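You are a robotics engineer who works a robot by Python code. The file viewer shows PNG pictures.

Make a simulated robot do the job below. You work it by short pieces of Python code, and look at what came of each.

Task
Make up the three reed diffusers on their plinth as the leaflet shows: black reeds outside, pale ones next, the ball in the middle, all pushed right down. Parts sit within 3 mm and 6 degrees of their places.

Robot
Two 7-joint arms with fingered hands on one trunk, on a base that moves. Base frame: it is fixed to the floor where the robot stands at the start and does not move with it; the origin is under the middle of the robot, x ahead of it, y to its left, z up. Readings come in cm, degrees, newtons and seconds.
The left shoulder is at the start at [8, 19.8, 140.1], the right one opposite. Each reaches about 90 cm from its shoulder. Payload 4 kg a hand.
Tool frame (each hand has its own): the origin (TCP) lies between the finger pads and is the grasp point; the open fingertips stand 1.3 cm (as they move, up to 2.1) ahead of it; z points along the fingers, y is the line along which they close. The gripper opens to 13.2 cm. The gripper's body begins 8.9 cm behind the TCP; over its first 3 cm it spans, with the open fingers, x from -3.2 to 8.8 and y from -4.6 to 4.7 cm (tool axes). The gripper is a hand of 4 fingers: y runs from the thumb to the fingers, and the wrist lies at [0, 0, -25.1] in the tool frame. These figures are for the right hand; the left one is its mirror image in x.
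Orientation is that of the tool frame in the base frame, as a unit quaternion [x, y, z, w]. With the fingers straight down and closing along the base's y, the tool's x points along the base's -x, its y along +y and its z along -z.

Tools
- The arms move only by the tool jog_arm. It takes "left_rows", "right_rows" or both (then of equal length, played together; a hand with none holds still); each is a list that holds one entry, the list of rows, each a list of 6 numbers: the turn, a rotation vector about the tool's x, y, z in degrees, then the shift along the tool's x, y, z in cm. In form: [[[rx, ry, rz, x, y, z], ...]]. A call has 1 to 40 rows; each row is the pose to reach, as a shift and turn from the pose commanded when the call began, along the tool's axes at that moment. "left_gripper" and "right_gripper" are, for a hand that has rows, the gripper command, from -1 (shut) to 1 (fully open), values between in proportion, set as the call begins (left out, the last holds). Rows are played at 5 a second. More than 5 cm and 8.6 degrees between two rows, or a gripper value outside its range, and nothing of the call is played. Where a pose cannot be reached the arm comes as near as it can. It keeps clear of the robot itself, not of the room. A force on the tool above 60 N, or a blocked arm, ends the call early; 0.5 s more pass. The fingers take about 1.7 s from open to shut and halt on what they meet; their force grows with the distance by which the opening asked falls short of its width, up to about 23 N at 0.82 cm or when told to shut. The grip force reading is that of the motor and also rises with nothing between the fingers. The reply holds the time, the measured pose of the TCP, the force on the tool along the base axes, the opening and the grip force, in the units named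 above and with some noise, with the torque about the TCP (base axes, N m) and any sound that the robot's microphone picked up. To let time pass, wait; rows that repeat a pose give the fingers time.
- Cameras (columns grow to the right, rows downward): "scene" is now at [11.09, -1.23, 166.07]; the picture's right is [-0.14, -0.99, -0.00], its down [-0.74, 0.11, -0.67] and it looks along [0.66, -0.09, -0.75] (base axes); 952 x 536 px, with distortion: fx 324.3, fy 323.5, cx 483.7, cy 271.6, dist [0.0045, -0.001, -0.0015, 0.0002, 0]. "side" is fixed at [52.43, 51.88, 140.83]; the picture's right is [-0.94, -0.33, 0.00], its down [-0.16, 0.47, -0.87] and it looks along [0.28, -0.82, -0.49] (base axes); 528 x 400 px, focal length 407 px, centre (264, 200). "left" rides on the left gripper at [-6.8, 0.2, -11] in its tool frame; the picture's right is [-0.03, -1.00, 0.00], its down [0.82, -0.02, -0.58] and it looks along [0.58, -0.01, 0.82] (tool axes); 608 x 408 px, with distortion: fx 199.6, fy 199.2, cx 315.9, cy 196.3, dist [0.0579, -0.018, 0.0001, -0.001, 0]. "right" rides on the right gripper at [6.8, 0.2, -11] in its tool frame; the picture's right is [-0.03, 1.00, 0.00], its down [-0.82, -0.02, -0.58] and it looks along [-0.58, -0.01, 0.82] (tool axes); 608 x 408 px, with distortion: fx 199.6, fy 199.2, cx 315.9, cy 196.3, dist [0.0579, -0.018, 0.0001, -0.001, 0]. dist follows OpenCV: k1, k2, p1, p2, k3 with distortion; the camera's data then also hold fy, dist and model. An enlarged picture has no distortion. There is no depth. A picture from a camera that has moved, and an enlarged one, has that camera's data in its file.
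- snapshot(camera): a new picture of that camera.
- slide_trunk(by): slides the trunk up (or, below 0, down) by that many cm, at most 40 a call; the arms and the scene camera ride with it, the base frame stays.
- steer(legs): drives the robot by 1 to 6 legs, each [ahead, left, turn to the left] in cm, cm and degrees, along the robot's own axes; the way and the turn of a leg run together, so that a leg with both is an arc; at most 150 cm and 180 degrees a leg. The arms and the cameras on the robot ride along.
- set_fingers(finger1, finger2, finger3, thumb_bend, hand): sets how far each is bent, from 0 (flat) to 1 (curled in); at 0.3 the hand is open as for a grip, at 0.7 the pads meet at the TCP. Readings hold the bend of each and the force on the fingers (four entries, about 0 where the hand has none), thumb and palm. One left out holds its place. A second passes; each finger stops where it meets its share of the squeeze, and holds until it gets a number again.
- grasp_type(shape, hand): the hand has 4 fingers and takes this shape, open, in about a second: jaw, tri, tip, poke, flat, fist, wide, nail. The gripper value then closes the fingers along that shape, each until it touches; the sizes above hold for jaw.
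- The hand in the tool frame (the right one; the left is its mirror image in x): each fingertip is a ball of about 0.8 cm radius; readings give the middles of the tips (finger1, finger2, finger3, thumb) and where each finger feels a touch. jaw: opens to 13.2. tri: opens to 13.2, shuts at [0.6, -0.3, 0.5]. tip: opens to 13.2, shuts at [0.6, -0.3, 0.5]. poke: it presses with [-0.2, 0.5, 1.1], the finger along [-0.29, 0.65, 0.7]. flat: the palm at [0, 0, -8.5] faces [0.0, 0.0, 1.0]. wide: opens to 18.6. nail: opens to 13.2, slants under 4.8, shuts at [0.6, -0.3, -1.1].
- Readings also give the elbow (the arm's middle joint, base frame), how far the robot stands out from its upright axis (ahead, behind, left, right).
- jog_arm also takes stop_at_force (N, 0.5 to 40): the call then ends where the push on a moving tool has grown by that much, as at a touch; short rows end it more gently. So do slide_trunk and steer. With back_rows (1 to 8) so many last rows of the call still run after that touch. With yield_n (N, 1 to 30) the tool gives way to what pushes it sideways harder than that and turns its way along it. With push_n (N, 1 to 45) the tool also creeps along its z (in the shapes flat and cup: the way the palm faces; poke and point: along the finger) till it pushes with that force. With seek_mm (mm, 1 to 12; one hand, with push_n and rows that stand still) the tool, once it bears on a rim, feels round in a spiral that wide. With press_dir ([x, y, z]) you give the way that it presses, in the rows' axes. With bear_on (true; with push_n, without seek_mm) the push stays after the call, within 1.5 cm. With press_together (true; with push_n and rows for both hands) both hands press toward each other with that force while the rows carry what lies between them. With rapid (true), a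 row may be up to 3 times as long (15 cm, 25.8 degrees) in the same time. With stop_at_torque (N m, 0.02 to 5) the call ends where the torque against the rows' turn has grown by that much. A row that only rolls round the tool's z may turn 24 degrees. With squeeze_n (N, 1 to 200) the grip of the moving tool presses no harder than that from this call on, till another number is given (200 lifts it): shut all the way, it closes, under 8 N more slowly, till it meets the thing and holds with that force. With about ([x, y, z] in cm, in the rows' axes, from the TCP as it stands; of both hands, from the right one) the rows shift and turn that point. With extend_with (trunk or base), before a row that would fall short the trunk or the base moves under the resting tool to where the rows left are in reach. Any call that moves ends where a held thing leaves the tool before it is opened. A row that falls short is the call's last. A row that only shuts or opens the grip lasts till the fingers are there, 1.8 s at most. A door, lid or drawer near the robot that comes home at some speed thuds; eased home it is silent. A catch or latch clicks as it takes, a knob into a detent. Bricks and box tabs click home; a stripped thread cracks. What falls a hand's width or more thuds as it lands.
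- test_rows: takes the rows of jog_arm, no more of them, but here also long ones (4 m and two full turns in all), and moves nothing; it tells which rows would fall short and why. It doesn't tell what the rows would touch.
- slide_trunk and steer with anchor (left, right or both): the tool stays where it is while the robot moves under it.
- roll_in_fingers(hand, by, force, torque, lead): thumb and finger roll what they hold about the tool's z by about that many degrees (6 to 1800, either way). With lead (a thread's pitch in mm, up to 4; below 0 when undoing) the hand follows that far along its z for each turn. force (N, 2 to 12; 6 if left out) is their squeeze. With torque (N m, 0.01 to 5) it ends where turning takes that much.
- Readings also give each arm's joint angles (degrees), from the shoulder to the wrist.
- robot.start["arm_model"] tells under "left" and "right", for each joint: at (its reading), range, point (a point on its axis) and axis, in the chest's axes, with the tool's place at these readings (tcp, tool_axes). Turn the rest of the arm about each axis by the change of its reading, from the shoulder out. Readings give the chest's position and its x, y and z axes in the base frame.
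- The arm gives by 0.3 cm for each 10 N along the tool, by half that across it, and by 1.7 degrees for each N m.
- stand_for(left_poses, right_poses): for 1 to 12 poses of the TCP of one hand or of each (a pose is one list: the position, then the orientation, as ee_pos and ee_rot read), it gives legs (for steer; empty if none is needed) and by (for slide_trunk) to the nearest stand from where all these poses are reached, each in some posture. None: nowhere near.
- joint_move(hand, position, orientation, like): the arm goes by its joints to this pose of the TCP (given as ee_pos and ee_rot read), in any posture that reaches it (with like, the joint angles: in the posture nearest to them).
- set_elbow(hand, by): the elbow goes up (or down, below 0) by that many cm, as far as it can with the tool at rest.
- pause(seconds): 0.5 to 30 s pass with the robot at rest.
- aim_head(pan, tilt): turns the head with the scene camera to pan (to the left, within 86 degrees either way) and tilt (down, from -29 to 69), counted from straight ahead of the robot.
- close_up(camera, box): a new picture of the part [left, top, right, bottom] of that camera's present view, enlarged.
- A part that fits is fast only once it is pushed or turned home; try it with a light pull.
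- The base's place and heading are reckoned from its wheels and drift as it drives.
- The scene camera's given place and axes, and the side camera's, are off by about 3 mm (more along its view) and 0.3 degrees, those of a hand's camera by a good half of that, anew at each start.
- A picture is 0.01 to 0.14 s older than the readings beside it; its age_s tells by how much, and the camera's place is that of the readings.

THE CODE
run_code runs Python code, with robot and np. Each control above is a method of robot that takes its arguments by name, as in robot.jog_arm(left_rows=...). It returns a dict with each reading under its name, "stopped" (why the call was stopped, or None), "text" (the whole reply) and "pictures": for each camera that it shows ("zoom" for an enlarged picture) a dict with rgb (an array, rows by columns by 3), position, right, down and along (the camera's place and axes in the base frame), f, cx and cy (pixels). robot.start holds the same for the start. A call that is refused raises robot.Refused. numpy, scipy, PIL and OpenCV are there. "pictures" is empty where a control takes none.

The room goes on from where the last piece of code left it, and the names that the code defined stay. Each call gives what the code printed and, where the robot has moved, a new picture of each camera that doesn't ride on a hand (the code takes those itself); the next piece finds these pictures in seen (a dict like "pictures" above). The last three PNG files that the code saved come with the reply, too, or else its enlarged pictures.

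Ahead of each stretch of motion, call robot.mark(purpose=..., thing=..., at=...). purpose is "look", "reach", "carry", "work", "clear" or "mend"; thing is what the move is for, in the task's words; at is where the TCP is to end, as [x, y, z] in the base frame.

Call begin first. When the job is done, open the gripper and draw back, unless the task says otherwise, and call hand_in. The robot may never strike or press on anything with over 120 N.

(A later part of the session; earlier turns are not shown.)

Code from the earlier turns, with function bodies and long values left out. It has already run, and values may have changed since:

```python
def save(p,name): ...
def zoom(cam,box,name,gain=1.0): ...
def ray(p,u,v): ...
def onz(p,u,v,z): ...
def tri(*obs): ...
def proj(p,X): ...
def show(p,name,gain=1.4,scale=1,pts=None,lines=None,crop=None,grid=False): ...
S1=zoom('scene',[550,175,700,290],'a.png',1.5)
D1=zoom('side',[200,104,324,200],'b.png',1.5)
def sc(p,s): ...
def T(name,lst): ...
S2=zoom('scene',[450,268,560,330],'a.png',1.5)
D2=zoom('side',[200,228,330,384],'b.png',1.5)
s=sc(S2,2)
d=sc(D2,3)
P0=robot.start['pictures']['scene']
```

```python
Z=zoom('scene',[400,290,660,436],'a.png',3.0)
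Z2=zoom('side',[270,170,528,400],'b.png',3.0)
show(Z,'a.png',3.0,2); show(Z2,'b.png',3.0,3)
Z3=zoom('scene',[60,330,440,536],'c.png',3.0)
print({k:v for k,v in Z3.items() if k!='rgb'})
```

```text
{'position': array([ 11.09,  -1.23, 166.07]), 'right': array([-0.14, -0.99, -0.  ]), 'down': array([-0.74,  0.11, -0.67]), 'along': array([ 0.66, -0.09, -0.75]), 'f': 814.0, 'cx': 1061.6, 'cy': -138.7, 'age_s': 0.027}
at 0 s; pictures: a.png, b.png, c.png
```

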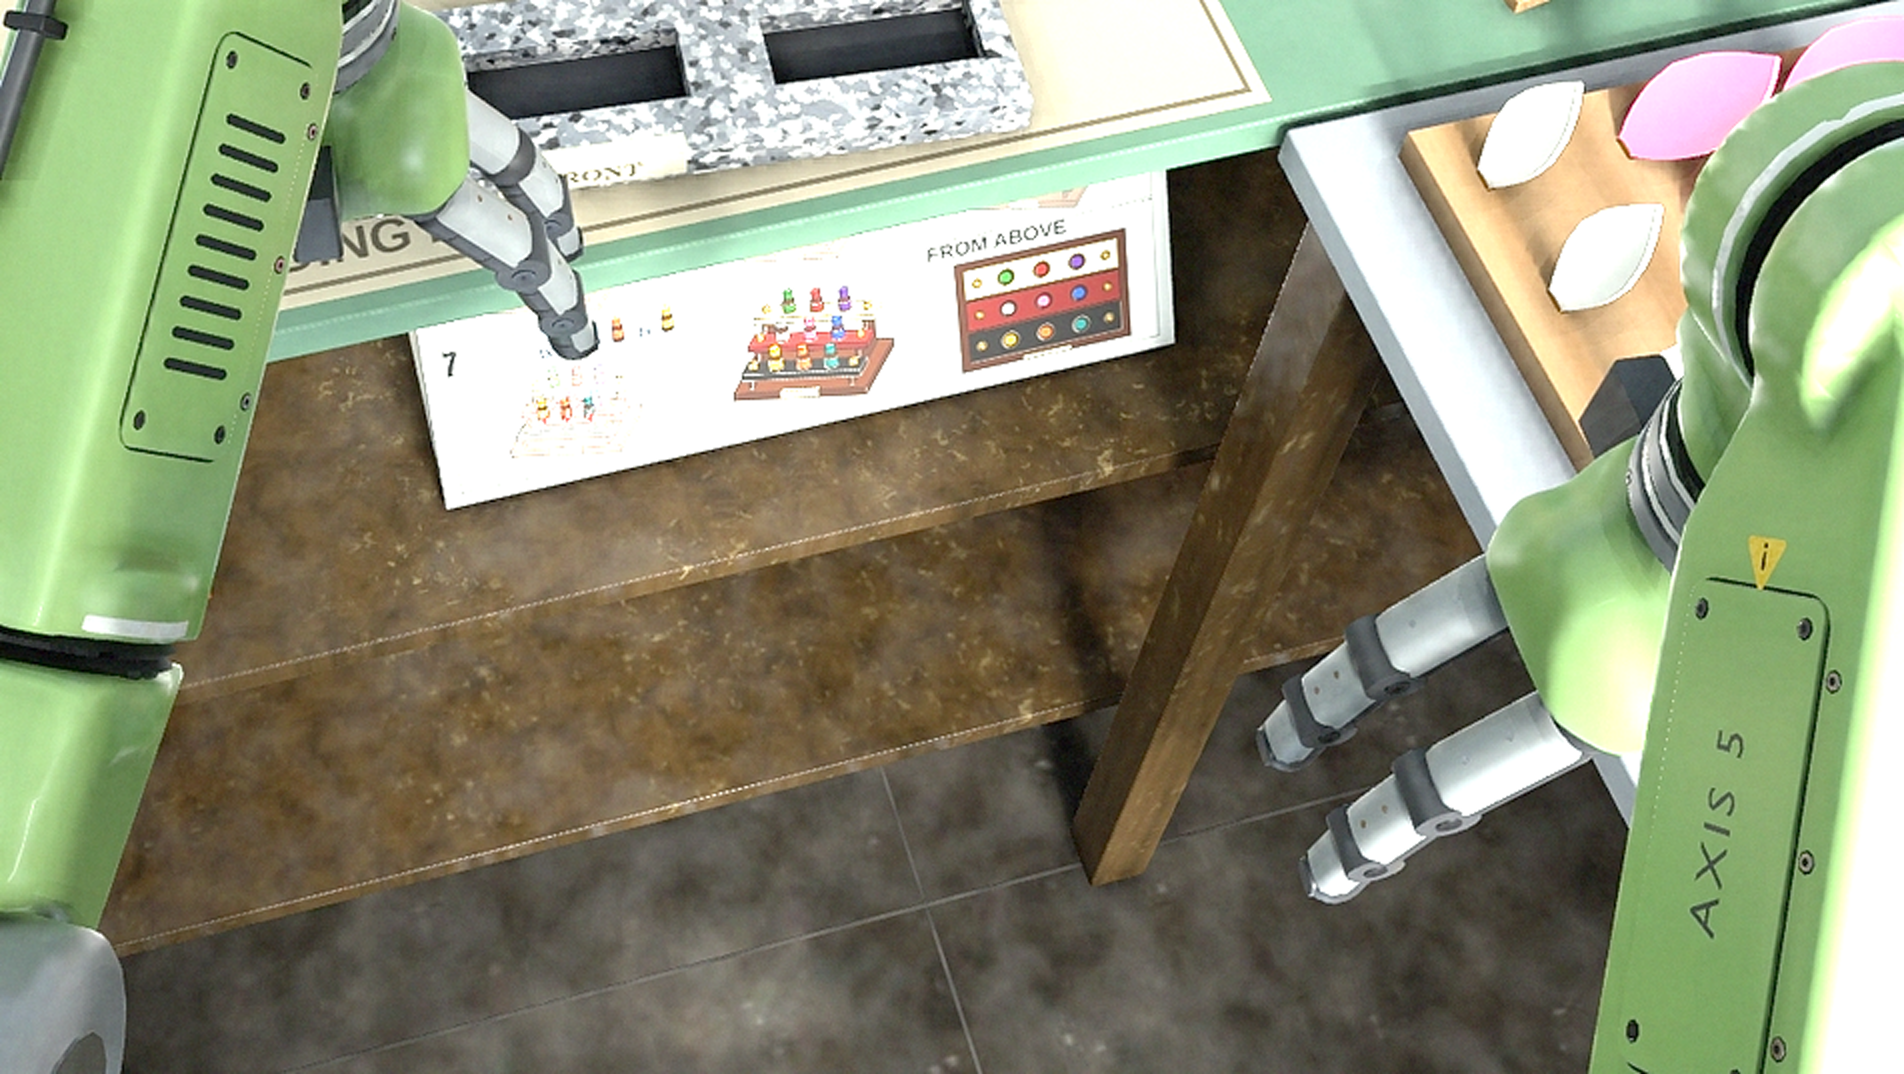

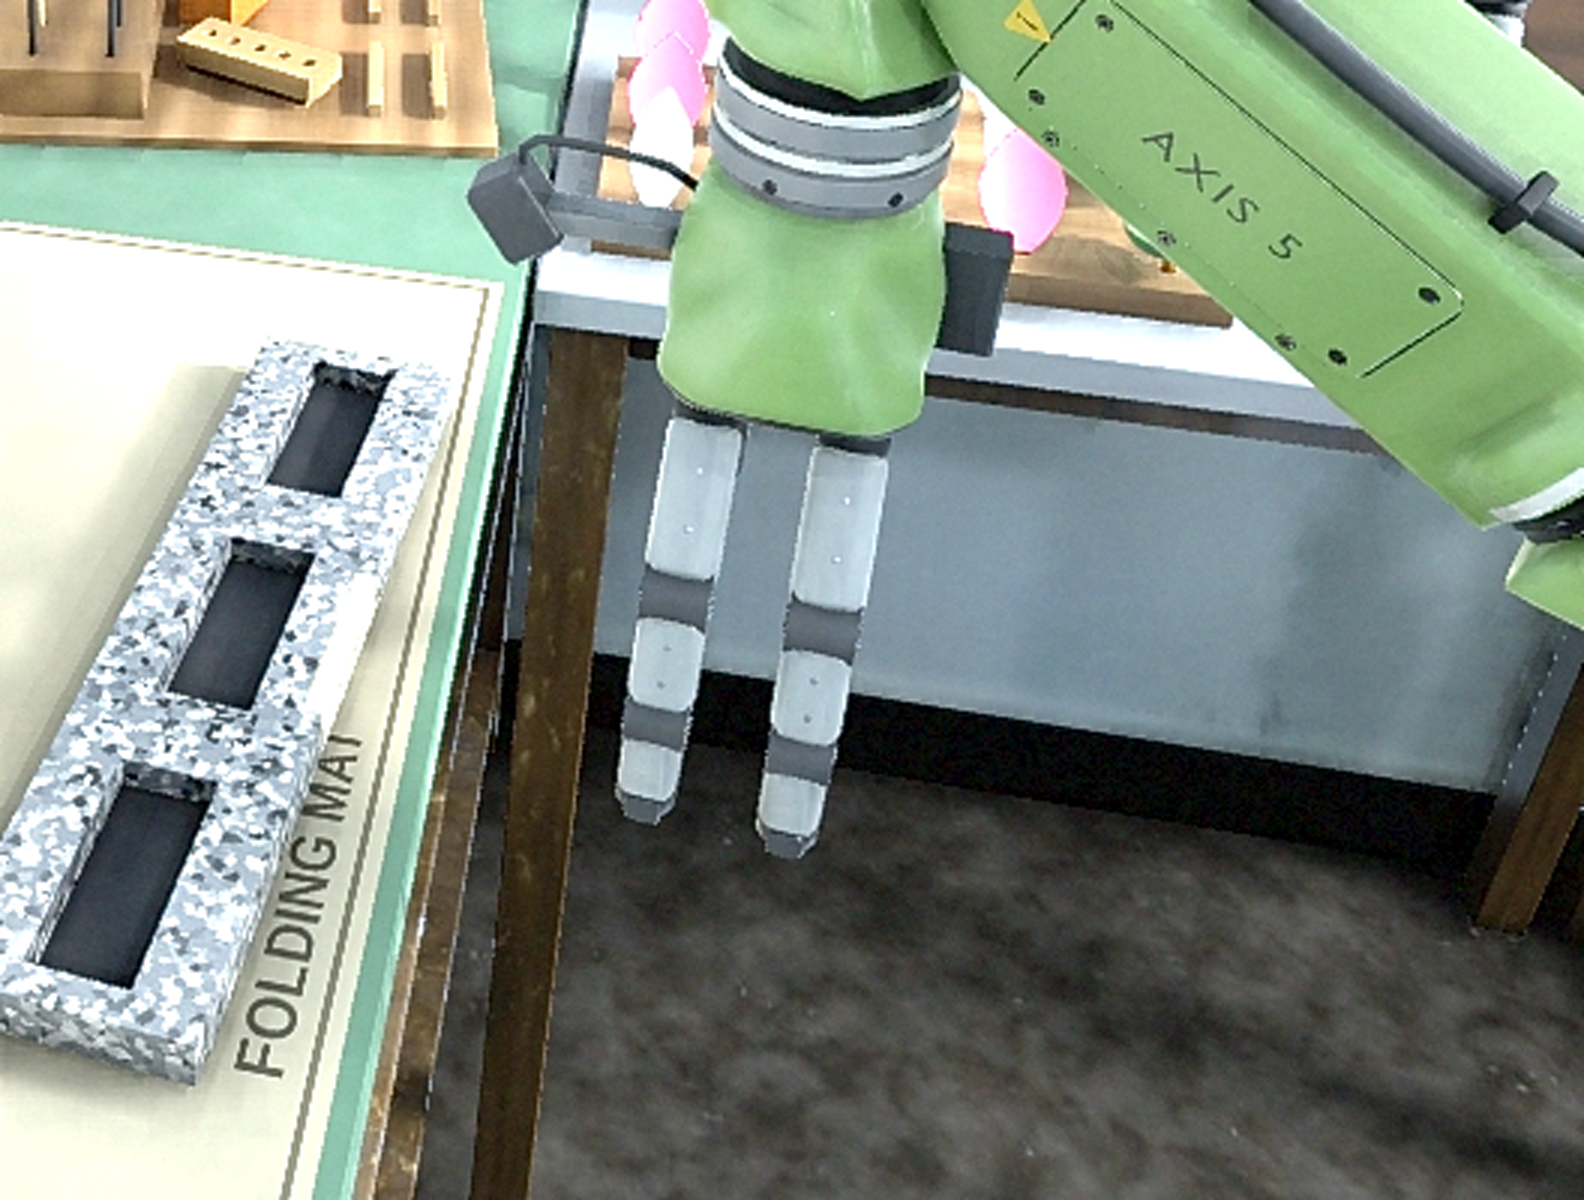

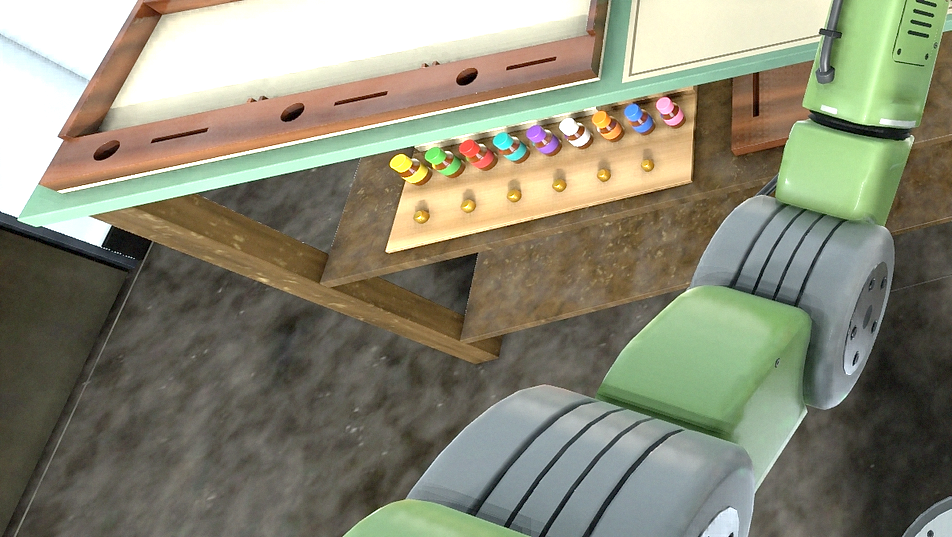

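```python
s=sc(Z,2); d=sc(Z2,3)
T('c',[((1289,131),(537,288)),((1279,158),(534,323)),((1271,100),(502,284))])
for uv in [(1093,885),(1143,873),(1073,825)]: print('leg',onz(*s(*uv),0))
for uv in [(1289,131),(1515,520)]: print('side table edge',onz(*s(*uv),80))
for uv in [(275,335),(1000,170),(1280,113)]: print('main table edge',onz(*s(*uv),82))
print('side leg far',onz(*d(1500,935),0))
print('main leg',onz(Z3,480,362,0),onz(Z3,500,356,0),onz(Z3,22,217,82))
for z in (20,30,40): print('base',z,onz(P0,432,527,z),onz(P0,508,512,z),onz(P0,544,535,z),onz(P0,470,519,z))
from scipy.spatial.transform import Rotation as Rot
from scipy.optimize import least_squares
AM=robot.start['arm_model']
def fk(q,hand='right',full=False):
    m=AM[hand];R=np.eye(3);t=np.zeros(3);P=[]
    for i in range(7):
        a=np.array(m['axis'][i]);p=np.array(m['point'][i]);a=a/np.linalg.norm(a)
        P.append(R@p+t)
        Ri=Rot.from_rotvec(a*np.radians(q[i]-m['at'][i])).as_matrix()
        t=R@(p-Ri@p)+t;R=R@Ri
    pos=R@np.array(m['tcp'])+t;Rt=R@np.array(m['tool_axes']).T
    return (pos,Rt,np.array(P)) if full else (pos,Rt)
print(fk(AM['right']['at']))
def Rz(a): return Rot.from_euler('z',a,degrees=True).as_matrix()
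def frame(z,y):
    z=np.array(z,float);z/=np.linalg.norm(z);y=np.array(y,float);y=y-z*(y@z);y/=np.linalg.norm(y);return np.stack([np.cross(y,z),y,z],1)
def quat(R): return Rot.from_matrix(R).as_quat().tolist()
dn=frame([0,0,-1],[0,1,0])
print(robot.stand_for(right_poses=[[104,-75.3,88]+quat(dn),[72,5,88]+quat(Rz(90)@dn),[72,-21,88]+quat(Rz(90)@dn)]))
```

```text
c [ 66.14 -38.52  82.03] [0.04, 0.04]
c [ 66.15 -38.52  79.93] [0.01, 0.01]
c [ 67.87 -38.3   82.02] [0.07, 0.07]
leg [ 61.65 -41.2    0.  ]
leg [ 61.93 -44.79   0.  ]
leg [ 65.73 -40.94   0.  ]
side table edge [ 67.42 -39.39  80.  ]
side table edge [ 48.35 -42.03  80.  ]
main table edge [62.25  5.3  82.  ]
main table edge [ 65.9  -25.66  82.  ]
main table edge [ 67.08 -38.43  82.  ]
side leg far [ -8.23 -95.23   0.  ]
main leg [55.22 96.28  0.  ] [55.69 93.07  0.  ] [53.13 97.45 82.  ]
base 20 [22.45 15.71 20.  ] [ 22.86 -11.75  20.  ] [ 14.7  -22.95  20.  ] [22.8   2.13 20.  ]
base 30 [21.68 14.55 30.  ] [ 22.06 -11.03  30.  ] [ 14.46 -21.46  30.  ] [22.   1.9 30. ]
base 40 [20.9  13.39 40.  ] [ 21.25 -10.31  40.  ] [ 14.21 -19.98  40.  ] [21.19  1.67 40.  ]
(array([ 32.76, -31.7 , -41.28]), array([[-1.,  0.,  0.],
       [ 0.,  1., -0.],
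       [-0., -0., -1.]]))
{'stopped': None, 'text': 'legs: None\nby: None', 'legs': None, 'by': None, 'pictures': {}}
at 0 s; pictures: scene, side
```

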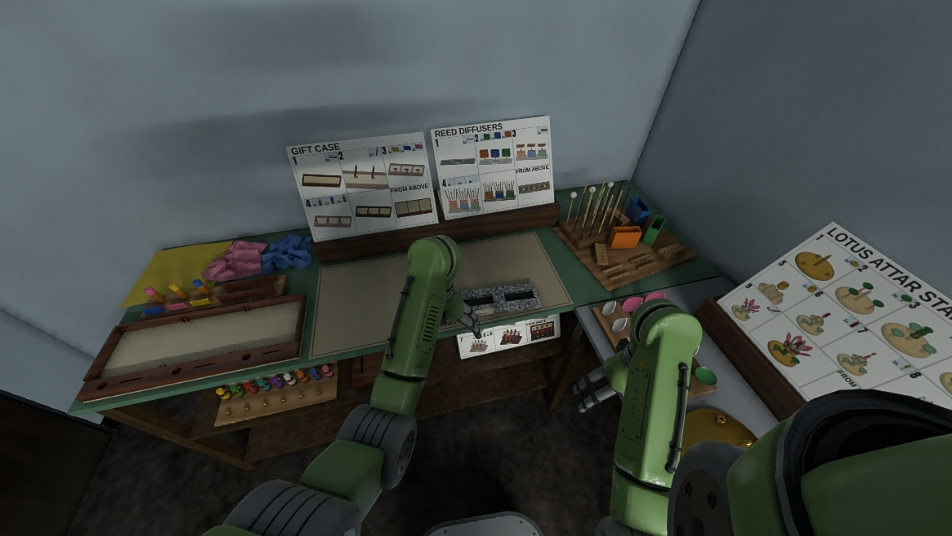

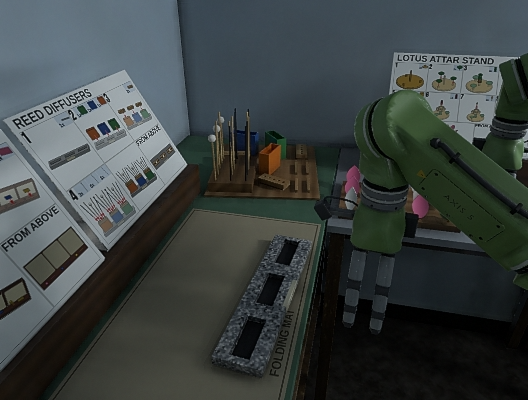

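```python
L0=robot.snapshot(camera='left')['pictures']['left']; show(L0,'a.png',2.0,2)
R0=robot.snapshot(camera='right')['pictures']['right']; show(R0,'b.png',2.0,2)
print({k:v for k,v in L0.items() if k!='rgb'})
```

```text
{'position': array([ 59.77,   1.89, 109.54]), 'right': array([ 0.03, -1.  , -0.  ]), 'down': array([-0.82, -0.02,  0.58]), 'along': array([-0.58, -0.01, -0.82]), 'f': 199.6, 'cx': 315.9, 'cy': 196.3, 'fy': 199.2, 'dist': array([ 0.06, -0.02,  0.  , -0.  ,  0.  ]), 'model': 'radial', 'age_s': 0.029}
at 0 s; pictures: a.png, b.png
```

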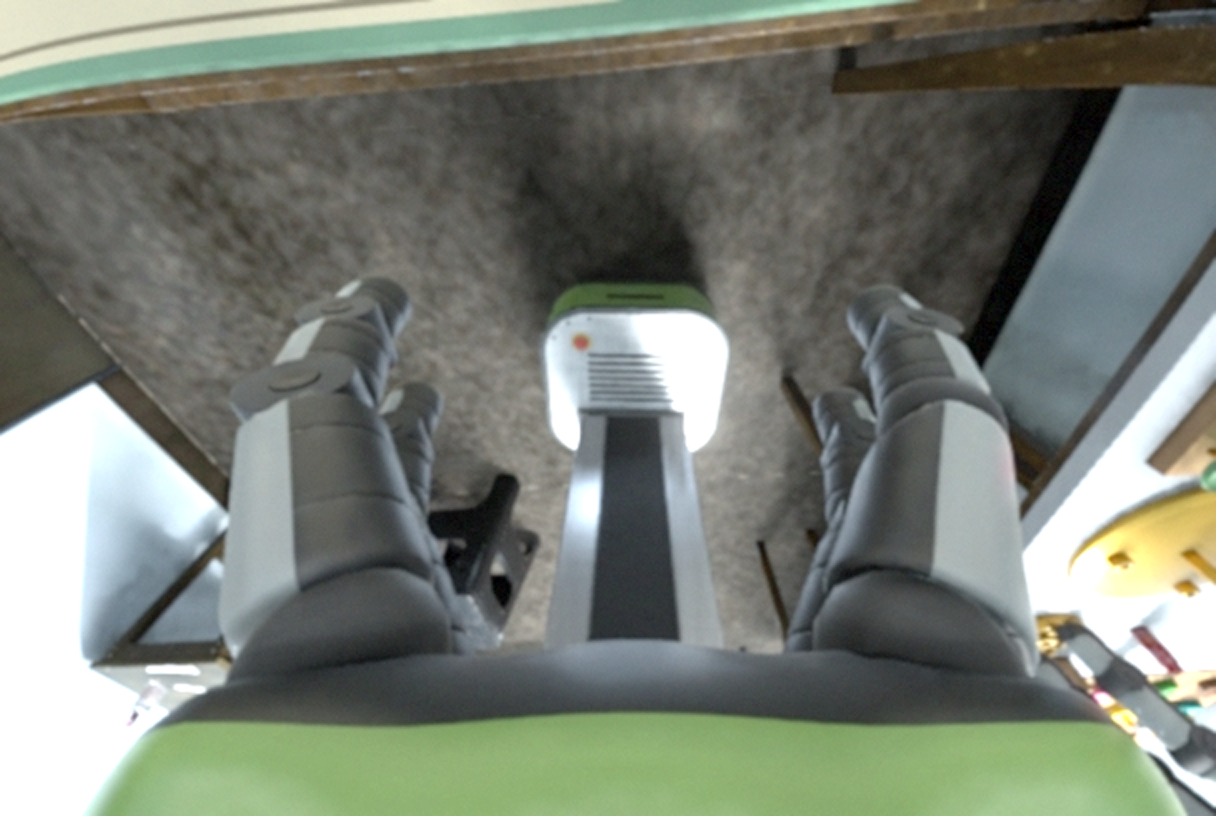

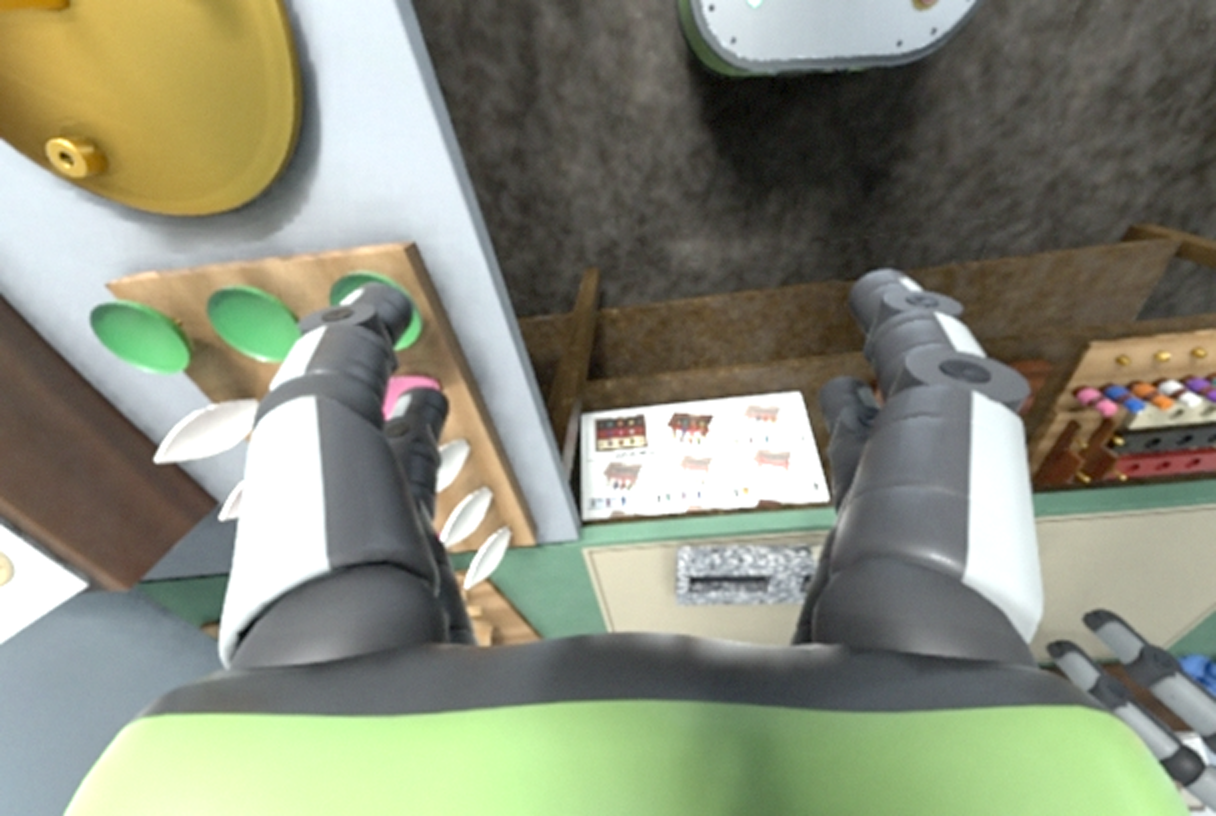

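```python
l=sc(L0,2); r_=sc(R0,2)
for z in (20,25,30,35):
    print(z,'L front',onz(*l(636,311),z),'R front',onz(*r_(815,60),z),'S front',onz(P0,470,519,z))
    print('   sides',onz(*l(545,355),z),onz(*l(729,355),z),'col',onz(*l(580,413),z),onz(*l(683,413),z),'rear',onz(*l(575,450),z))
print('base foot',onz(*l(636,284),4))
for uv in [(548,640),(720,640)]:
    o,dd=ray(*l(*uv)); print(o+dd*(-9-o[0])/dd[0])
print('leg',onz(*l(834,92),0),onz(*r_(598,268),0),onz(*l(785,372),0))
print('side edge',onz(*r_(395,0),82),onz(*r_(480,240),82),onz(*l(1216,340),82),onz(*l(1025,560),82))
a=robot.close_up(camera='left',box=[240,120,400,330])['pictures']['zoom'];show(a,'a.png',1.5,2)
```

```text
20 L front [20.61  0.14 20.  ] R front [21.3  -0.52 20.  ] S front [22.8   2.13 20.  ]
   sides [ 7.9 23.1 20. ] [  9.12 -24.07  20.  ] col [-10.84  15.11  20.  ] [-10.08 -14.17  20.  ] rear [-25.23  17.34  20.  ]
25 L front [22.8   0.23 25.  ] R front [21.58 -2.26 25.  ] S front [22.4   2.02 25.  ]
   sides [10.79 21.92 25.  ] [ 11.95 -22.62  25.  ] col [-6.89 14.37 25.  ] [ -6.18 -13.27  25.  ] rear [-20.48  16.47  25.  ]
30 L front [24.98  0.33 30.  ] R front [21.86 -4.   30.  ] S front [22.   1.9 30. ]
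   sides [13.69 20.73 30.  ] [ 14.78 -21.17  30.  ] col [-2.95 13.64 30.  ] [ -2.28 -12.38  30.  ] rear [-15.74  15.61  30.  ]
35 L front [27.17  0.43 35.  ] R front [22.14 -5.74 35.  ] S front [21.6   1.79 35.  ]
   sides [16.59 19.55 35.  ] [ 17.61 -19.72  35.  ] col [ 0.99 12.9  35.  ] [  1.62 -11.48  35.  ] rear [-10.99  14.75  35.  ]
base foot [21.39  0.06  4.  ]
[-9.   13.38 79.8 ]
[ -9.   -13.69  79.49]
leg [ 62.64 -41.2    0.  ] [ 61.47 -41.91   0.  ] [ -8.04 -48.78   0.  ]
side edge [ 22.08 -43.16  82.  ] [ 33.24 -41.93  82.  ] [ 46.28 -41.83  82.  ] [ 18.25 -43.72  82.  ]
at 0 s; pictures: a.png
```

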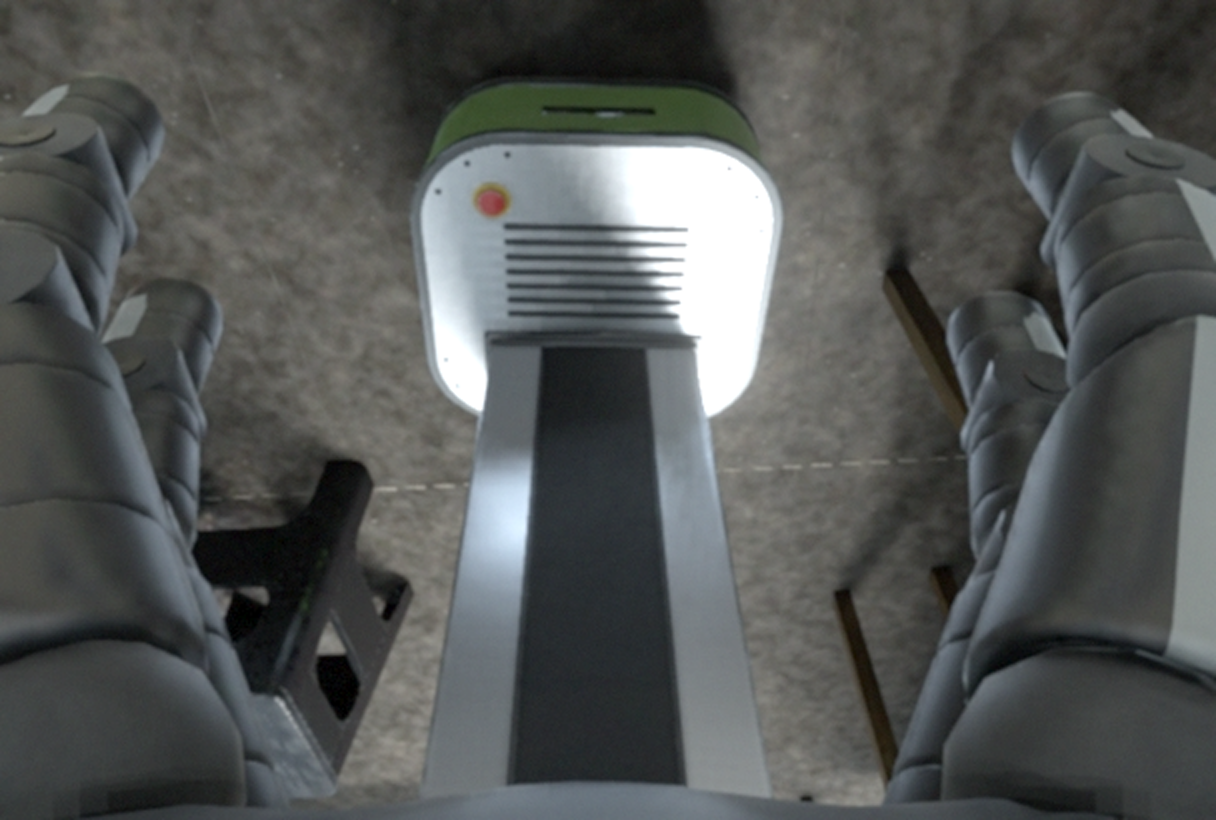

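```python
LO=np.array([r[0] for r in AM['right']['range']],float);HI=np.array([r[1] for r in AM['right']['range']],float)
def ik(pos,R,q0,hand='right',w=0.01,m=3):
    def f(q):
        p,Rt=fk(q,hand)
        return np.concatenate([p-pos,Rot.from_matrix(Rt@R.T).as_rotvec()*30,w*(q-q0)/10])
    s=least_squares(f,np.clip(q0,LO+m+.1,HI-m-.1),bounds=(LO+m,HI-m),x_scale=10,max_nfev=60)
    return s.x,np.linalg.norm(s.fun[:3]),np.degrees(np.linalg.norm(s.fun[3:6])/30)
def tool(az,tilt):
    # fingers lean by tilt from straight down toward azimuth az; camera on the side opposite az
    return Rz(az)@Rot.from_euler('y',-tilt,degrees=True).as_matrix()@dn
def check(stand,h,lst,q0=None):
    bx,by,hd=stand;Rb=Rz(hd);c=np.array([bx+.4,by-.2,h])
    q=np.array(AM['right']['at']) if q0 is None else q0
    for n,p,R in lst:
        q1,e,a=ik(Rb.T@(np.array(p)-c),Rb.T@R,q)
        P=fk(q1,full=True)[2]
        print(f'{n:10s}',np.round(q1),round(e,1),round(a,1),'elb',np.round(Rb@P[3]+c))
st=(35.5,-24.5,6.3)
print(tool(0,30))
for h in (140,128,120):
  print('h',h)
  check(st,h,[('orange',(90.6,-63.9,88.3),tool(83.6,15)),('green',(92.8,-76.6,88.3),tool(-44.4,20)),('blue',(103.9,-75.3,88.3),tool(-1,30)),
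  ('lidA',(86,-54,84.8),tool(-15,5)),('lidB',(83.7,-79,85),tool(-75,0)),('lidB',(83.7,-79,85),tool(105,0)),('lidC',(105.5,-68.6,84.8),tool(18,12)),
  ('pO',(72,4.7,92),tool(90,15)),('pB',(72,-8.3,92),tool(90,30)),('pG',(72,-21.3,92),tool(90,20)),('lO',(72,4.7,95),tool(90,5)),('lG',(72,-21.3,95),tool(90,0))])
```

```text
[[-0.87  0.    0.5 ]
 [ 0.    1.    0.  ]
 [-0.5   0.   -0.87]]
h 140
orange     [ 38.  23.  23.  45. 152. 120. -65.] 0.0 0.0 elb [ 64. -54. 116.]
green      [ 40.  17.  21.  55. 150.  89.  75.] 0.0 0.0 elb [ 61. -54. 113.]
blue       [ 36.  43. -12.  62. 161.  81.  40.] 3.0 10.3 elb [ 66. -55. 115.]
lidA       [ 21.  -6.  31.  72. 143. 112.  53.] 0.0 0.0 elb [ 54. -46. 110.]
lidB       [ 50.  28.  14.  46. 146. 106.  88.] 0.0 0.0 elb [ 62. -58. 115.]
lidB       [ 50.  26.  20.  40. 147. 104. -91.] 0.0 0.0 elb [ 62. -58. 116.]
lidC       [ 30.  56. -12.  35. 161.  80.  25.] 3.4 5.0 elb [ 71. -55. 121.]
pO         [-51.  15.  27.  58. 154. 107.  24.] 0.0 0.0 elb [ 56. -28. 114.]
pB         [-36.   9. -12. 116. 161. 115.   9.] 0.8 3.3 elb [ 50. -40. 107.]
pG         [-21. -29.  43.  94. 157. 121. -10.] 0.0 0.0 elb [ 45. -44. 110.]
lO         [-54.  25.  25.  52. 141. 122.  19.] 0.0 0.0 elb [ 57. -24. 117.]
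lG         [-34. -24.  53.  83. 120. 147. -19.] 0.0 0.0 elb [ 49. -40. 112.]
h 128
orange     [ 38.  17.  44.  46. 134. 148. -80.] 0.0 0.0 elb [ 64. -55. 107.]
green      [ 40.  17.  31.  66. 138. 114.  62.] 0.0 0.0 elb [ 62. -54. 103.]
blue       [ 39.  47. -12.  73. 161. 101.  29.] 1.0 3.4 elb [ 67. -57. 105.]
lidA       [ 21.  -6.  40.  83. 122. 145.  32.] 0.0 0.0 elb [ 56. -46.  99.]
lidB       [ 50.  24.  24.  59. 128. 138.  70.] 0.0 0.0 elb [ 62. -58. 104.]
lidB       [  50.   18.   40.   45.  133.  130. -105.] 0.0 0.0 elb [ 61. -58. 106.]
lidC       [ 32.  58.   2.  29. 160.  96.  16.] 0.0 0.0 elb [ 73. -57. 114.]
pO         [-51.  17.  37.  65. 139. 133.  12.] 0.0 0.0 elb [ 57. -26. 105.]
pB         [-34. -16.  47.  93. 157. 129.   4.] 0.0 0.0 elb [ 51. -39.  99.]
pG         [-21. -31.  59.  97. 134. 154. -28.] 0.0 0.0 elb [ 48. -42. 101.]
lO         [-54.  27.  36.  55. 120. 151.  -1.] 0.0 0.0 elb [ 58. -22. 109.]
lG         [-34. -38.  92.  64. 109. 161. -31.] 0.8 1.3 elb [ 50. -40. 108.]
h 120
orange     [ 38.  17.  64.  30. 125. 159. -89.] 0.0 0.0 elb [ 64. -55. 105.]
green      [ 40.  21.  35.  68. 128. 132.  51.] 0.0 0.0 elb [ 64. -55.  98.]
blue       [ 41.  39.  15.  61. 161. 109.  25.] 0.0 0.0 elb [ 67. -58. 100.]
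lidA       [ 21. -14.  67.  69. 108. 161.  19.] 0.0 0.0 elb [ 57. -46.  97.]
lidB       [ 50.  24.  35.  58. 108. 161.  50.] 0.0 0.0 elb [ 63. -59.  99.]
lidB       [  49.   18.   56.   37.  123.  144. -115.] 0.0 0.0 elb [ 62. -59. 103.]
lidC       [ 32.  54.  12.  36. 151. 114.   9.] 0.0 0.0 elb [ 73. -57. 107.]
pO         [-51.  21.  43.  63. 125. 153.  -2.] 0.0 0.0 elb [ 58. -24. 100.]
pB         [-34. -11.  54.  93. 141. 152.  -8.] 0.0 0.0 elb [ 54. -36.  94.]
pG         [-21. -44.  92.  80. 129. 161. -33.] 0.1 0.1 elb [ 49. -42.  99.]
lO         [-54.  28.  56.  38. 111. 161. -10.] 0.0 0.0 elb [ 58. -22. 107.]
lG         [-34. -40.  92.  74. 109. 161. -31.] 5.1 9.0 elb [ 49. -40. 100.]
at 0 s; pictures: none, as the robot has not moved
```

```python
def rot(a,t):
    a=a/np.linalg.norm(a);K=np.array([[0,-a[2],a[1]],[a[2],0,-a[0]],[-a[1],a[0],0]]);return np.eye(3)+np.sin(t)*K+(1-np.cos(t))*K@K
def sub1(a,p,q):
    p=p-a*(a@p);q=q-a*(a@q);return np.arctan2(a@np.cross(p,q),p@q)
def wrap(a): return (a+180)%360-180
def aik(pos,R,hand='right',br=1,n=25):
    m=AM[hand];A=[np.array(a)/np.linalg.norm(a) for a in m['axis']];P=np.array(m['point']);at=np.array(m['at']);T0=np.array(m['tool_axes']).T
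    W0=P[5];wl=T0.T@(W0-np.array(m['tcp']));W=pos+R@wl
    t1=sub1(A[0],W0-P[1],W-P[1]);R1=rot(A[0],t1);Wp=R1.T@(W-P[1]);a=A[1];out=[]
    for j3 in np.linspace(-26,95,n):
        R3=rot(a,np.radians(j3-at[2]));E=P[2]-P[1]+R3@(P[3]-P[2]);F=R3@(W0-P[3])
        l1=np.linalg.norm(E);l2=np.linalg.norm(F);c=(Wp@Wp-l1*l1-l2*l2)/(2*l1*l2)
        if abs(c)>1: continue
        cur=sub1(a,E,F)
        t4=np.arccos(c)-cur;R4=rot(a,t4);t2=sub1(a,E+R4@F,Wp)
        Rf=R1@rot(a,t2)@R3@R4;M=Rf.T@R@T0.T
        v=M@A[6];cb=v@A[4];c56=A[4]@A[5];c67=A[5]@A[6]
        cc=(cb-c56*c67)/np.sqrt((1-c56**2)*(1-c67**2))
        if abs(cc)>1: continue
        t6=br*np.arccos(cc)-np.radians(at[5]);R6=rot(A[5],t6);t5=sub1(A[4],R6@A[6],v)
        M7=(rot(A[4],t5)@R6).T@M;u=np.cross(A[6],[1,0,0]);t7=sub1(A[6],u,M7@u)
        q=wrap(at+np.degrees([t1,t2,np.radians(j3-at[2]),t4,t5,t6,t7]))
        mg=np.minimum(q-LO,HI-q);mg[2]+=10;mg[3]+=5
        out.append((mg.min(),q))
    return max(out,key=lambda x:x[0]) if out else (-99,None)
def feas(stand,h,p,R,br=1,hand='right'):
    bx,by,hd=stand;Rb=Rz(hd);c=np.array([bx+.4,by-.2,h]);return aik(Rb.T@(np.array(p)-c),Rb.T@R,hand,br)
mg,q=feas(st,140,(86,-54,84.8),tool(-15,5));print(mg,q,fk(q)[0],Rz(6.3).T@(np.array([86,-54,84.8])-[35.9,-24.7,140]))
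azs=list(range(-60,121,15))
def lean(a): return Rot.from_euler('x',-a,degrees=True).as_matrix()  # top leans to +y for a>0
def table(st,h,br,tilts):
  for tilt in tilts:
    print('tilt',tilt,'az',' '.join(f'{a:4d}' for a in azs))
    for n,p in [('r20',(93,-48.6)),('r24',(97.4,-64)),('r00',(102,-46)),('r04',(106,-61.7))]:
        print(f'{n:10s}',' '.join(f'{min(feas(st,h,(*p,z),tool(a,tilt),br)[0] for z in (101.5,107)):4.0f}' for a in azs))
    for y,la in [(8.1,12),(1.3,-12),(-4.9,12),(-11.7,-12),(-17.9,12),(-24.7,-12)]:
        u=lean(la)[:,2]
        print(f'{y:6.1f}{la:4d}',' '.join(f'{min(feas(st,h,np.array([72,y,91.7])+u*s,lean(la)@tool(a,tilt),br)[0] for s in (10,19.5)):4.0f}' for a in azs))
table(st,143,1,(0,15,30,45))
```

```text
24.445275081343425 [ 21.06  14.31 -10.88  98.07 139.55 119.15  49.82] [ 46.59 -34.62 -55.2 ] [ 46.58 -34.62 -55.2 ]
tilt 0 az  -60  -45  -30  -15    0   15   30   45   60   75   90  105  120
r20          25   25   25   25   25   25   25   25   25   25   25   25   25
r24          29   29   29   29   29   29   29   29   29   29   29   29   29
r00          32   32   32   32   32   32   32   32   32   32   32   32   32
r04         -99  -99  -99  -99  -99  -99  -99  -99  -99  -99  -99  -99  -99
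   8.1  12  -99  -99  -99  -99  -99  -99  -99  -99  -99  -99  -99  -99  -99
   1.3 -12   20   25   25   25   25   25   25   25   25   25   25   25   25
  -4.9  12   12   12   12   12   12   12   12   12   12   12   12   12   12
 -11.7 -12   15   15   15   15   15   15   15   15   15   15   15   15   15
 -17.9  12   -9   -9   -9   -9   -9   -9   -9   -9   -9   -9   -9   -9   -9
 -24.7 -12    7    7    7    7    7    7    7    7    7    7    7    7    7
tilt 15 az  -60  -45  -30  -15    0   15   30   45   60   75   90  105  120
r20          30   32   34   33   30   28   26   23   22   23   22   22   18
r24          38   35   31   26   23   20   19   19   19   21   23   24   24
r00          38   39   36   31   27   23   20   18   17   18   19   20   21
r04          31   27   23   19   15   11    8    6    2  -99  -99  -99  -99
   8.1  12  -99  -99  -99  -99   30   33   34   35   33   29   25   22   18
   1.3 -12   18   25   25   30   31   33   28   22   16   12    9    8    8
  -4.9  12    3    8   13   16   19   24   25   25   25   25   25   22   20
 -11.7 -12   10   14   17   21   25   28   27   21   16   13   13   14   15
 -17.9  12   -5   -2    2    7   10   10   12   13   12   10   10    7    1
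 -24.7 -12    8   10   13   15   16   19   18   16   15   13   12    9    1
tilt 30 az  -60  -45  -30  -15    0   15   30   45   60   75   90  105  120
r20          38   43   38   27   17    9    5    4    7   13   14   15    9
r24          43   33   23   14    6    0   -2   -2    1    4    2  -99  -99
r00          45   45   35   26   16    7    1   -2   -3   -1    1    0  -99
r04          39   31   22   12    3   -3   -8  -11  -15  -99  -99  -99  -99
   8.1  12  -99  -99  -99  -99   36   37   39   37   29   21   14    9    5
   1.3 -12   17   25   28   33   40   38   27   15    3   -7   -3   -4   -2
  -4.9  12  -99    6   13   20   29   30   34   35   35   29   24   21   18
 -11.7 -12    5   13   20   28   32   31   18    5   -6   -4   -3   -6   -5
 -17.9  12   -4    6   10   15   20   25   27   30   28   25   20   15   10
 -24.7 -12    5   11   16   24   20   13   -1  -10   -7   -7   -5    5  -12
tilt 45 az  -60  -45  -30  -15    0   15   30   45   60   75   90  105  120
r20          46   53   37   19    1   -6   -5   -4   -6   -7    6    7  -99
r24          48   34   17    0   -7   -1    1   -3   -9  -99  -99  -99  -99
r00          47   51   38   21    4   -5   -2    1   -2   -8  -13  -99  -99
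r04          48   36   20    3   -6   -1    1    1  -99  -99  -99  -99  -99
   8.1  12  -99  -99  -99  -99   31   33   35   36   22    8   -2   -7   -7
   1.3 -12    8   19   30   35   35   38   33   13   -6    2    9    9    6
  -4.9  12  -99   -1   15   25   34   36   39   36   21    8    0   -2   -0
 -11.7 -12   -0   12   24   32   36   29   21   -6   -2    5    6    2   -7
 -17.9  12  -99   -1   13   20   30   35   37   26   12    3    2    8    9
 -24.7 -12   -3   12   21   22   14   10  -11    1    2   -1   -5   -8  -99
at 0 s; pictures: none, as the robot has not moved
```

```python
s=sc(Z,2); d=sc(Z2,3)
T('petal',[((1583,82),(674,88)),((1409,131),(592,232))])
print(tri((P0,726,452),r_(25,0)))
from scipy.interpolate import CubicSpline, PchipInterpolator
from scipy.spatial.transform import Slerp, RotationSpline
last=dict(robot.start)
def upd(r):
    global last
    last={**last,**r}; return r
def pose(hand='right'):
    return np.array(last[hand+'_ee_pos'],float),Rot.from_quat(last[hand+'_ee_rot']).as_matrix()
def plan(way,hand='right',v=4.2,w=7.0,blend=4.0,ease=True,nmin=2,start=None):
    """way: list of (pos,R). Rounded polyline, eased; gives world poses, one per row."""
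    p0,R0=start if start is not None else pose(hand)
    P=[p0]+[np.array(p,float) for p,R in way];Rs=Rot.from_matrix([R0]+[R for p,R in way])
    L=[max(np.linalg.norm(P[i+1]-P[i]),np.degrees((Rs[i+1]*Rs[i].inv()).magnitude())*v/w,1e-3) for i in range(len(way))]
    S=np.concatenate([[0],np.cumsum(L)]);ds=min(0.1,S[-1]/40);ss=np.linspace(0,S[-1],int(S[-1]/ds)+1)
    X=np.stack([np.interp(ss,S,[p[k] for p in P]) for k in range(3)],1);Q=Slerp(S,Rs)(np.clip(ss,0,S[-1])).as_quat()
    for i in range(1,len(Q)):
        if Q[i]@Q[i-1]<0: Q[i]*=-1
    Y=np.hstack([X,Q]);Y2=Y.copy();k=int(blend/ds)
    for i in range(len(ss)):
        kk=min(k,i,len(ss)-1-i)
        if kk>0:
            wt=np.bartlett(2*kk+3)[1:-1];Y2[i]=wt@Y[i-kk:i+kk+1]/wt.sum()
    n=max(nmin,int(np.ceil(S[-1]/v))+(2 if ease else 0))
    sp=np.ones(n)
    if ease and n>=4: sp[[0,-1]]=0.35;sp[[1,-2]]=0.7
    t=np.cumsum(sp)/sp.sum()*S[-1]
    out=[]
    for tt in t:
        y=np.array([np.interp(tt,ss,Y2[:,j]) for j in range(7)]);out.append((y[:3],Rot.from_quat(y[3:]).as_matrix()))
    return out
def torows(poses,hand='right',start=None):
    p0,R0=start if start is not None else pose(hand)
    return [[[round(float(x),3) for x in (*np.degrees(Rot.from_matrix(R0.T@R).as_rotvec()),*(R0.T@(p-p0)))] for p,R in poses]]
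def rep(r,hand='right'):
    p,R=pose(hand)
    print('t',r.get('time'),'stopped',r.get('stopped'),'pos',p,'z',R[:,2],'y',R[:,1],'F',r[hand+'_wrist_force'],'T',r[hand+'_ft_torque'],'gap',r[hand+'_finger_gap'],'grip',r[hand+'_gripper_force'],'q',r[hand+'_joint angles'],'ff',r[hand+'_finger forces'],'chest',r['chest position'][2])
    ex=[l for l in r['text'].split('\n') if not l.startswith(('left_','right_','time','trunk travel','robot x','stands out','chest','head pan'))]
    if ex: print('  ',ex)
def go(way,grip=None,hand='right',hold=0,v=4.2,w=7.0,blend=4.0,ease=True,nmin=2,**kw):
    ps=plan(way,hand,v,w,blend,ease,nmin);ps+= [ps[-1]]*hold
    assert len(ps)<=40,len(ps)
    a={hand+'_rows':torows(ps,hand)}
    if grip is not None: a[hand+'_gripper']=float(grip)
    r=upd(robot.jog_arm(**a,**kw));rep(r,hand);return r
def test(way,hand='right',**k):
    ps=plan(way,hand,**k);print(len(ps),robot.test_rows(**{hand+'_rows':torows(ps,hand)})['text'])
wl=[((38,24,100),Rz(45)@dn),((13,46,100),Rz(95)@dn)]
test(wl,'left',blend=10)
```

```text
petal [ 61.46 -47.28  89.98] [0.05, 0.05]
petal [ 64.36 -42.88  83.34] [0.13, 0.13]
(array([ 21.56, -56.76,  86.32]), [0.42, 0.42])
17 left hand would fall short: row 9, 10, 11, 12, 13, 14, 15, 16, 17 (row 9: the arm would meet the robot's body; short by 3.8 cm and 6.0 degrees; another posture of the arm reaches the last pose; with extend_with the robot looks for a place from which the rows are in reach)
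left fingertips at the last pose, as now bent (base frame): [[5.2, 47.3, 99.5], [5.5, 43.7, 99.5], [20.2, 45.0, 99.5], [19.9, 48.6, 99.5]]
at 0 s; pictures: scene, side
```

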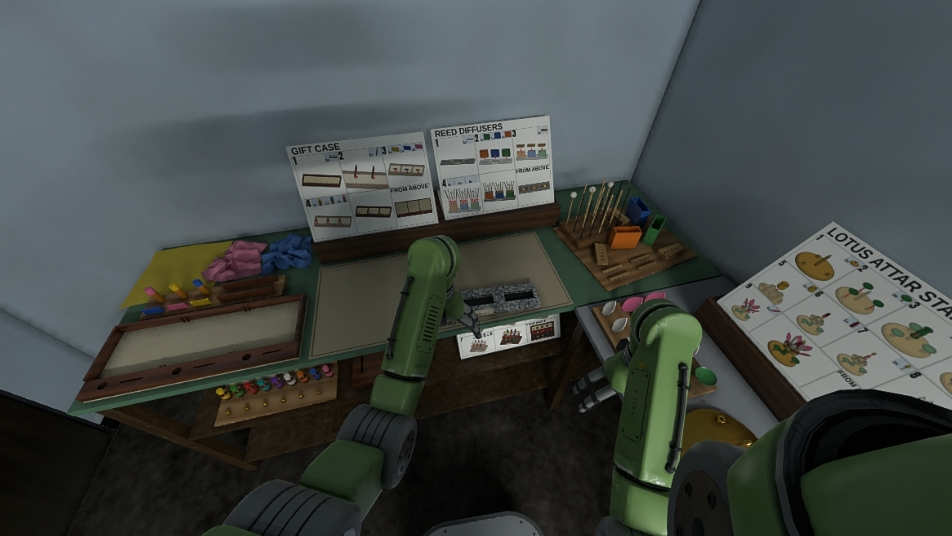

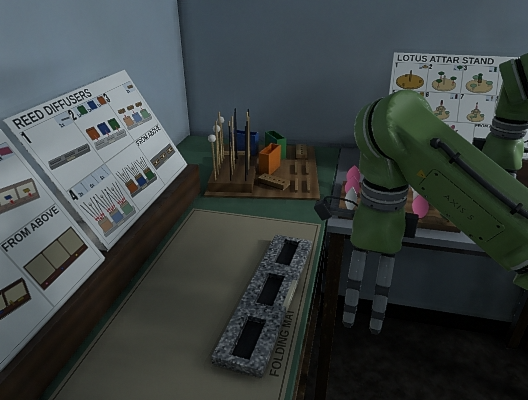

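```python
wl=[((49,29,97.5),Rz(35)@dn),((33,51,96.5),Rz(72)@dn),((6,59,96),Rz(112)@dn)]
ps=plan(wl,'left',blend=12,v=4.6)
t=robot.test_rows(left_rows=torows(ps,'left'))['text'];print(len(ps),t)
if 'short' not in t:
    robot.mark(purpose='clear',thing='left hand, out of the way of the plinth',at=[6,59,96])
    go(wl,hand='left',blend=12,v=4.6)
    robot.mark(purpose='reach',thing='orange bottle on the tray',at=[69.8,-57,98.7])
    r=upd(robot.steer(legs=[[36.6,-25.4,0]]));print(r['text'])
```

```text
21 every row is in reach
left fingertips at the last pose, as now bent (base frame): [[-1.8, 58.0, 95.5], [-0.5, 54.7, 95.5], [13.3, 60.3, 95.5], [11.9, 63.6, 95.5]]
t 5.7 stopped None pos [ 5.89 59.18 95.92] z [ 0. -0. -1.] y [-0.93 -0.38 -0.  ] F [-0.7, 0.2, 0.8] T [0.01, -0.04, -0.02] gap 13.22 grip 0.0 q [93.3, -4.8, 36.6, 84.0, 112.5, 156.9, -139.0] ff [0.0, 0.0, 0.0, 0.0, 0.0, 0.0] chest 140.16
   ["left joints allow a turn about the tool's z of: [50.0, -310.0]"]
time: 8.5
left_ee_pos: [42.11, 33.83, 95.85]
left_ee_rot: [0.829, -0.56, 0.001, 0.001]
left_wrist_force: [-1.0, 0.3, -0.2]
left_ft_torque: [0.03, -0.03, -0.02]
left_finger_gap: 13.22
left_gripper_force: 0.1
left_shape: jaw
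left_bend: [0.3, 0.3, 0.3, 0.3]
left_finger forces: [0.0, 0.1, 0.1, 0.0, 0.1, 0.1]
left_fingertips: [[-1.87, 7.41, 0.41], [1.78, 7.4, 0.5], [1.84, -7.46, 0.46], [-1.74, -7.44, 0.56]]
left_joint angles: [93.2, -4.8, 36.3, 84.4, 112.6, 156.5, -138.6]
left_elbow: [43.82, 4.97, 110.96]
right_ee_pos: [69.22, -57.09, 98.81]
right_ee_rot: [0.001, 1.0, -0.001, 0.0]
right_wrist_force: [0.5, -0.8, 0.2]
right_ft_torque: [-0.02, 0.0, -0.04]
right_finger_gap: 13.18
right_gripper_force: 0.1
right_shape: jaw
right_bend: [0.3, 0.3, 0.3, 0.3]
right_finger forces: [0.1, 0.0, 0.0, 0.0, 0.0, 0.1]
right_fingertips: [[1.82, 7.38, 0.5], [-1.85, 7.44, 0.49], [-1.83, -7.3, 0.59], [1.84, -7.37, 0.51]]
right_joint angles: [25.6, -39.9, 62.4, 94.7, 108.7, 160.8, -6.9]
right_elbow: [43.32, -44.98, 113.17]
trunk travel left (down, up): [-81.1, 2.9]
robot x, y, heading: [36.54, -25.13, 0.1]
stands out: [37.9, 27.5, 68.5, 39.8]
chest position: [36.19, -25.26, 140.17]
chest axes: [[1.0, -0.0018, 0.0014], [0.0018, 1.0, -0.0021], [-0.0014, 0.0021, 1.0]]
head pan, tilt: [-8.1, 48.1]
at 9 s; pictures: scene, side
```

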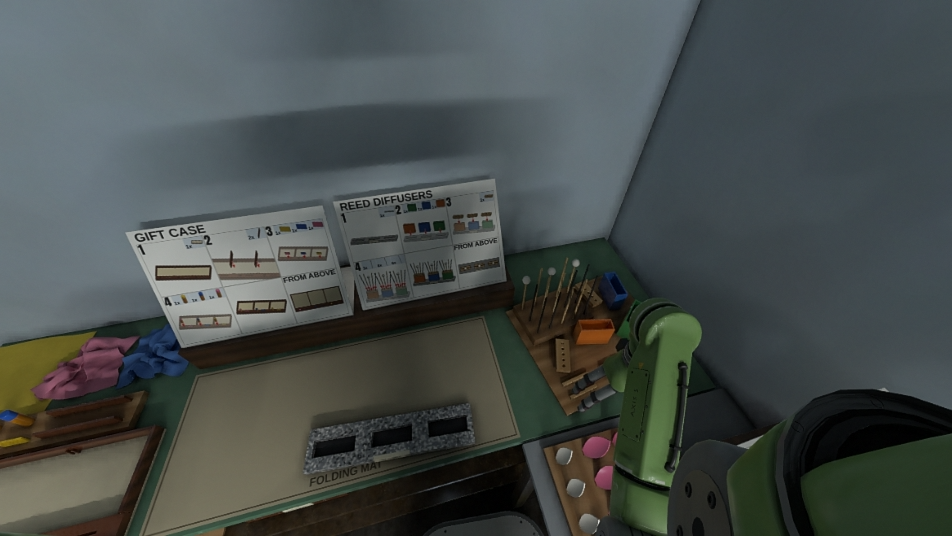

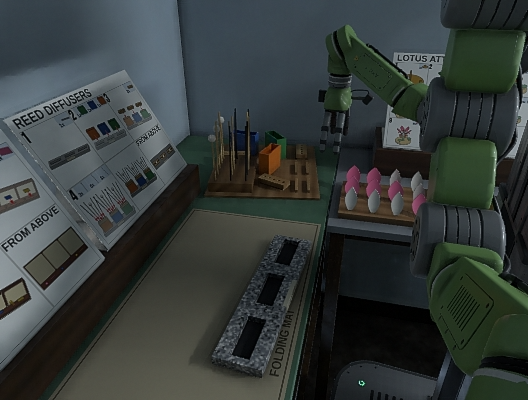

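```python
def cap(cam,box): return robot.close_up(camera=cam,box=[int(round(b)) for b in box])['pictures']['zoom']
S3=cap('scene',[498,252,668,380]); show(S3,'a.png',1.6,2)
S4=cap('scene',[300,390,484,486]); show(S4,'b.png',1.6,2)
R1=robot.snapshot(camera='right')['pictures']['right']; show(R1,'c.png',1.5,2)
print({k:v for k,v in S3.items() if k!='rgb'})
```

```text
{'position': array([ 46.95, -26.29, 166.11]), 'right': array([-0.14, -0.99,  0.  ]), 'down': array([-0.74,  0.11, -0.67]), 'along': array([ 0.66, -0.1 , -0.74]), 'f': 1355.3, 'cx': 61.5, 'cy': 82.1, 'age_s': 0.019}
at 9 s; pictures: a.png, b.png, c.png
```

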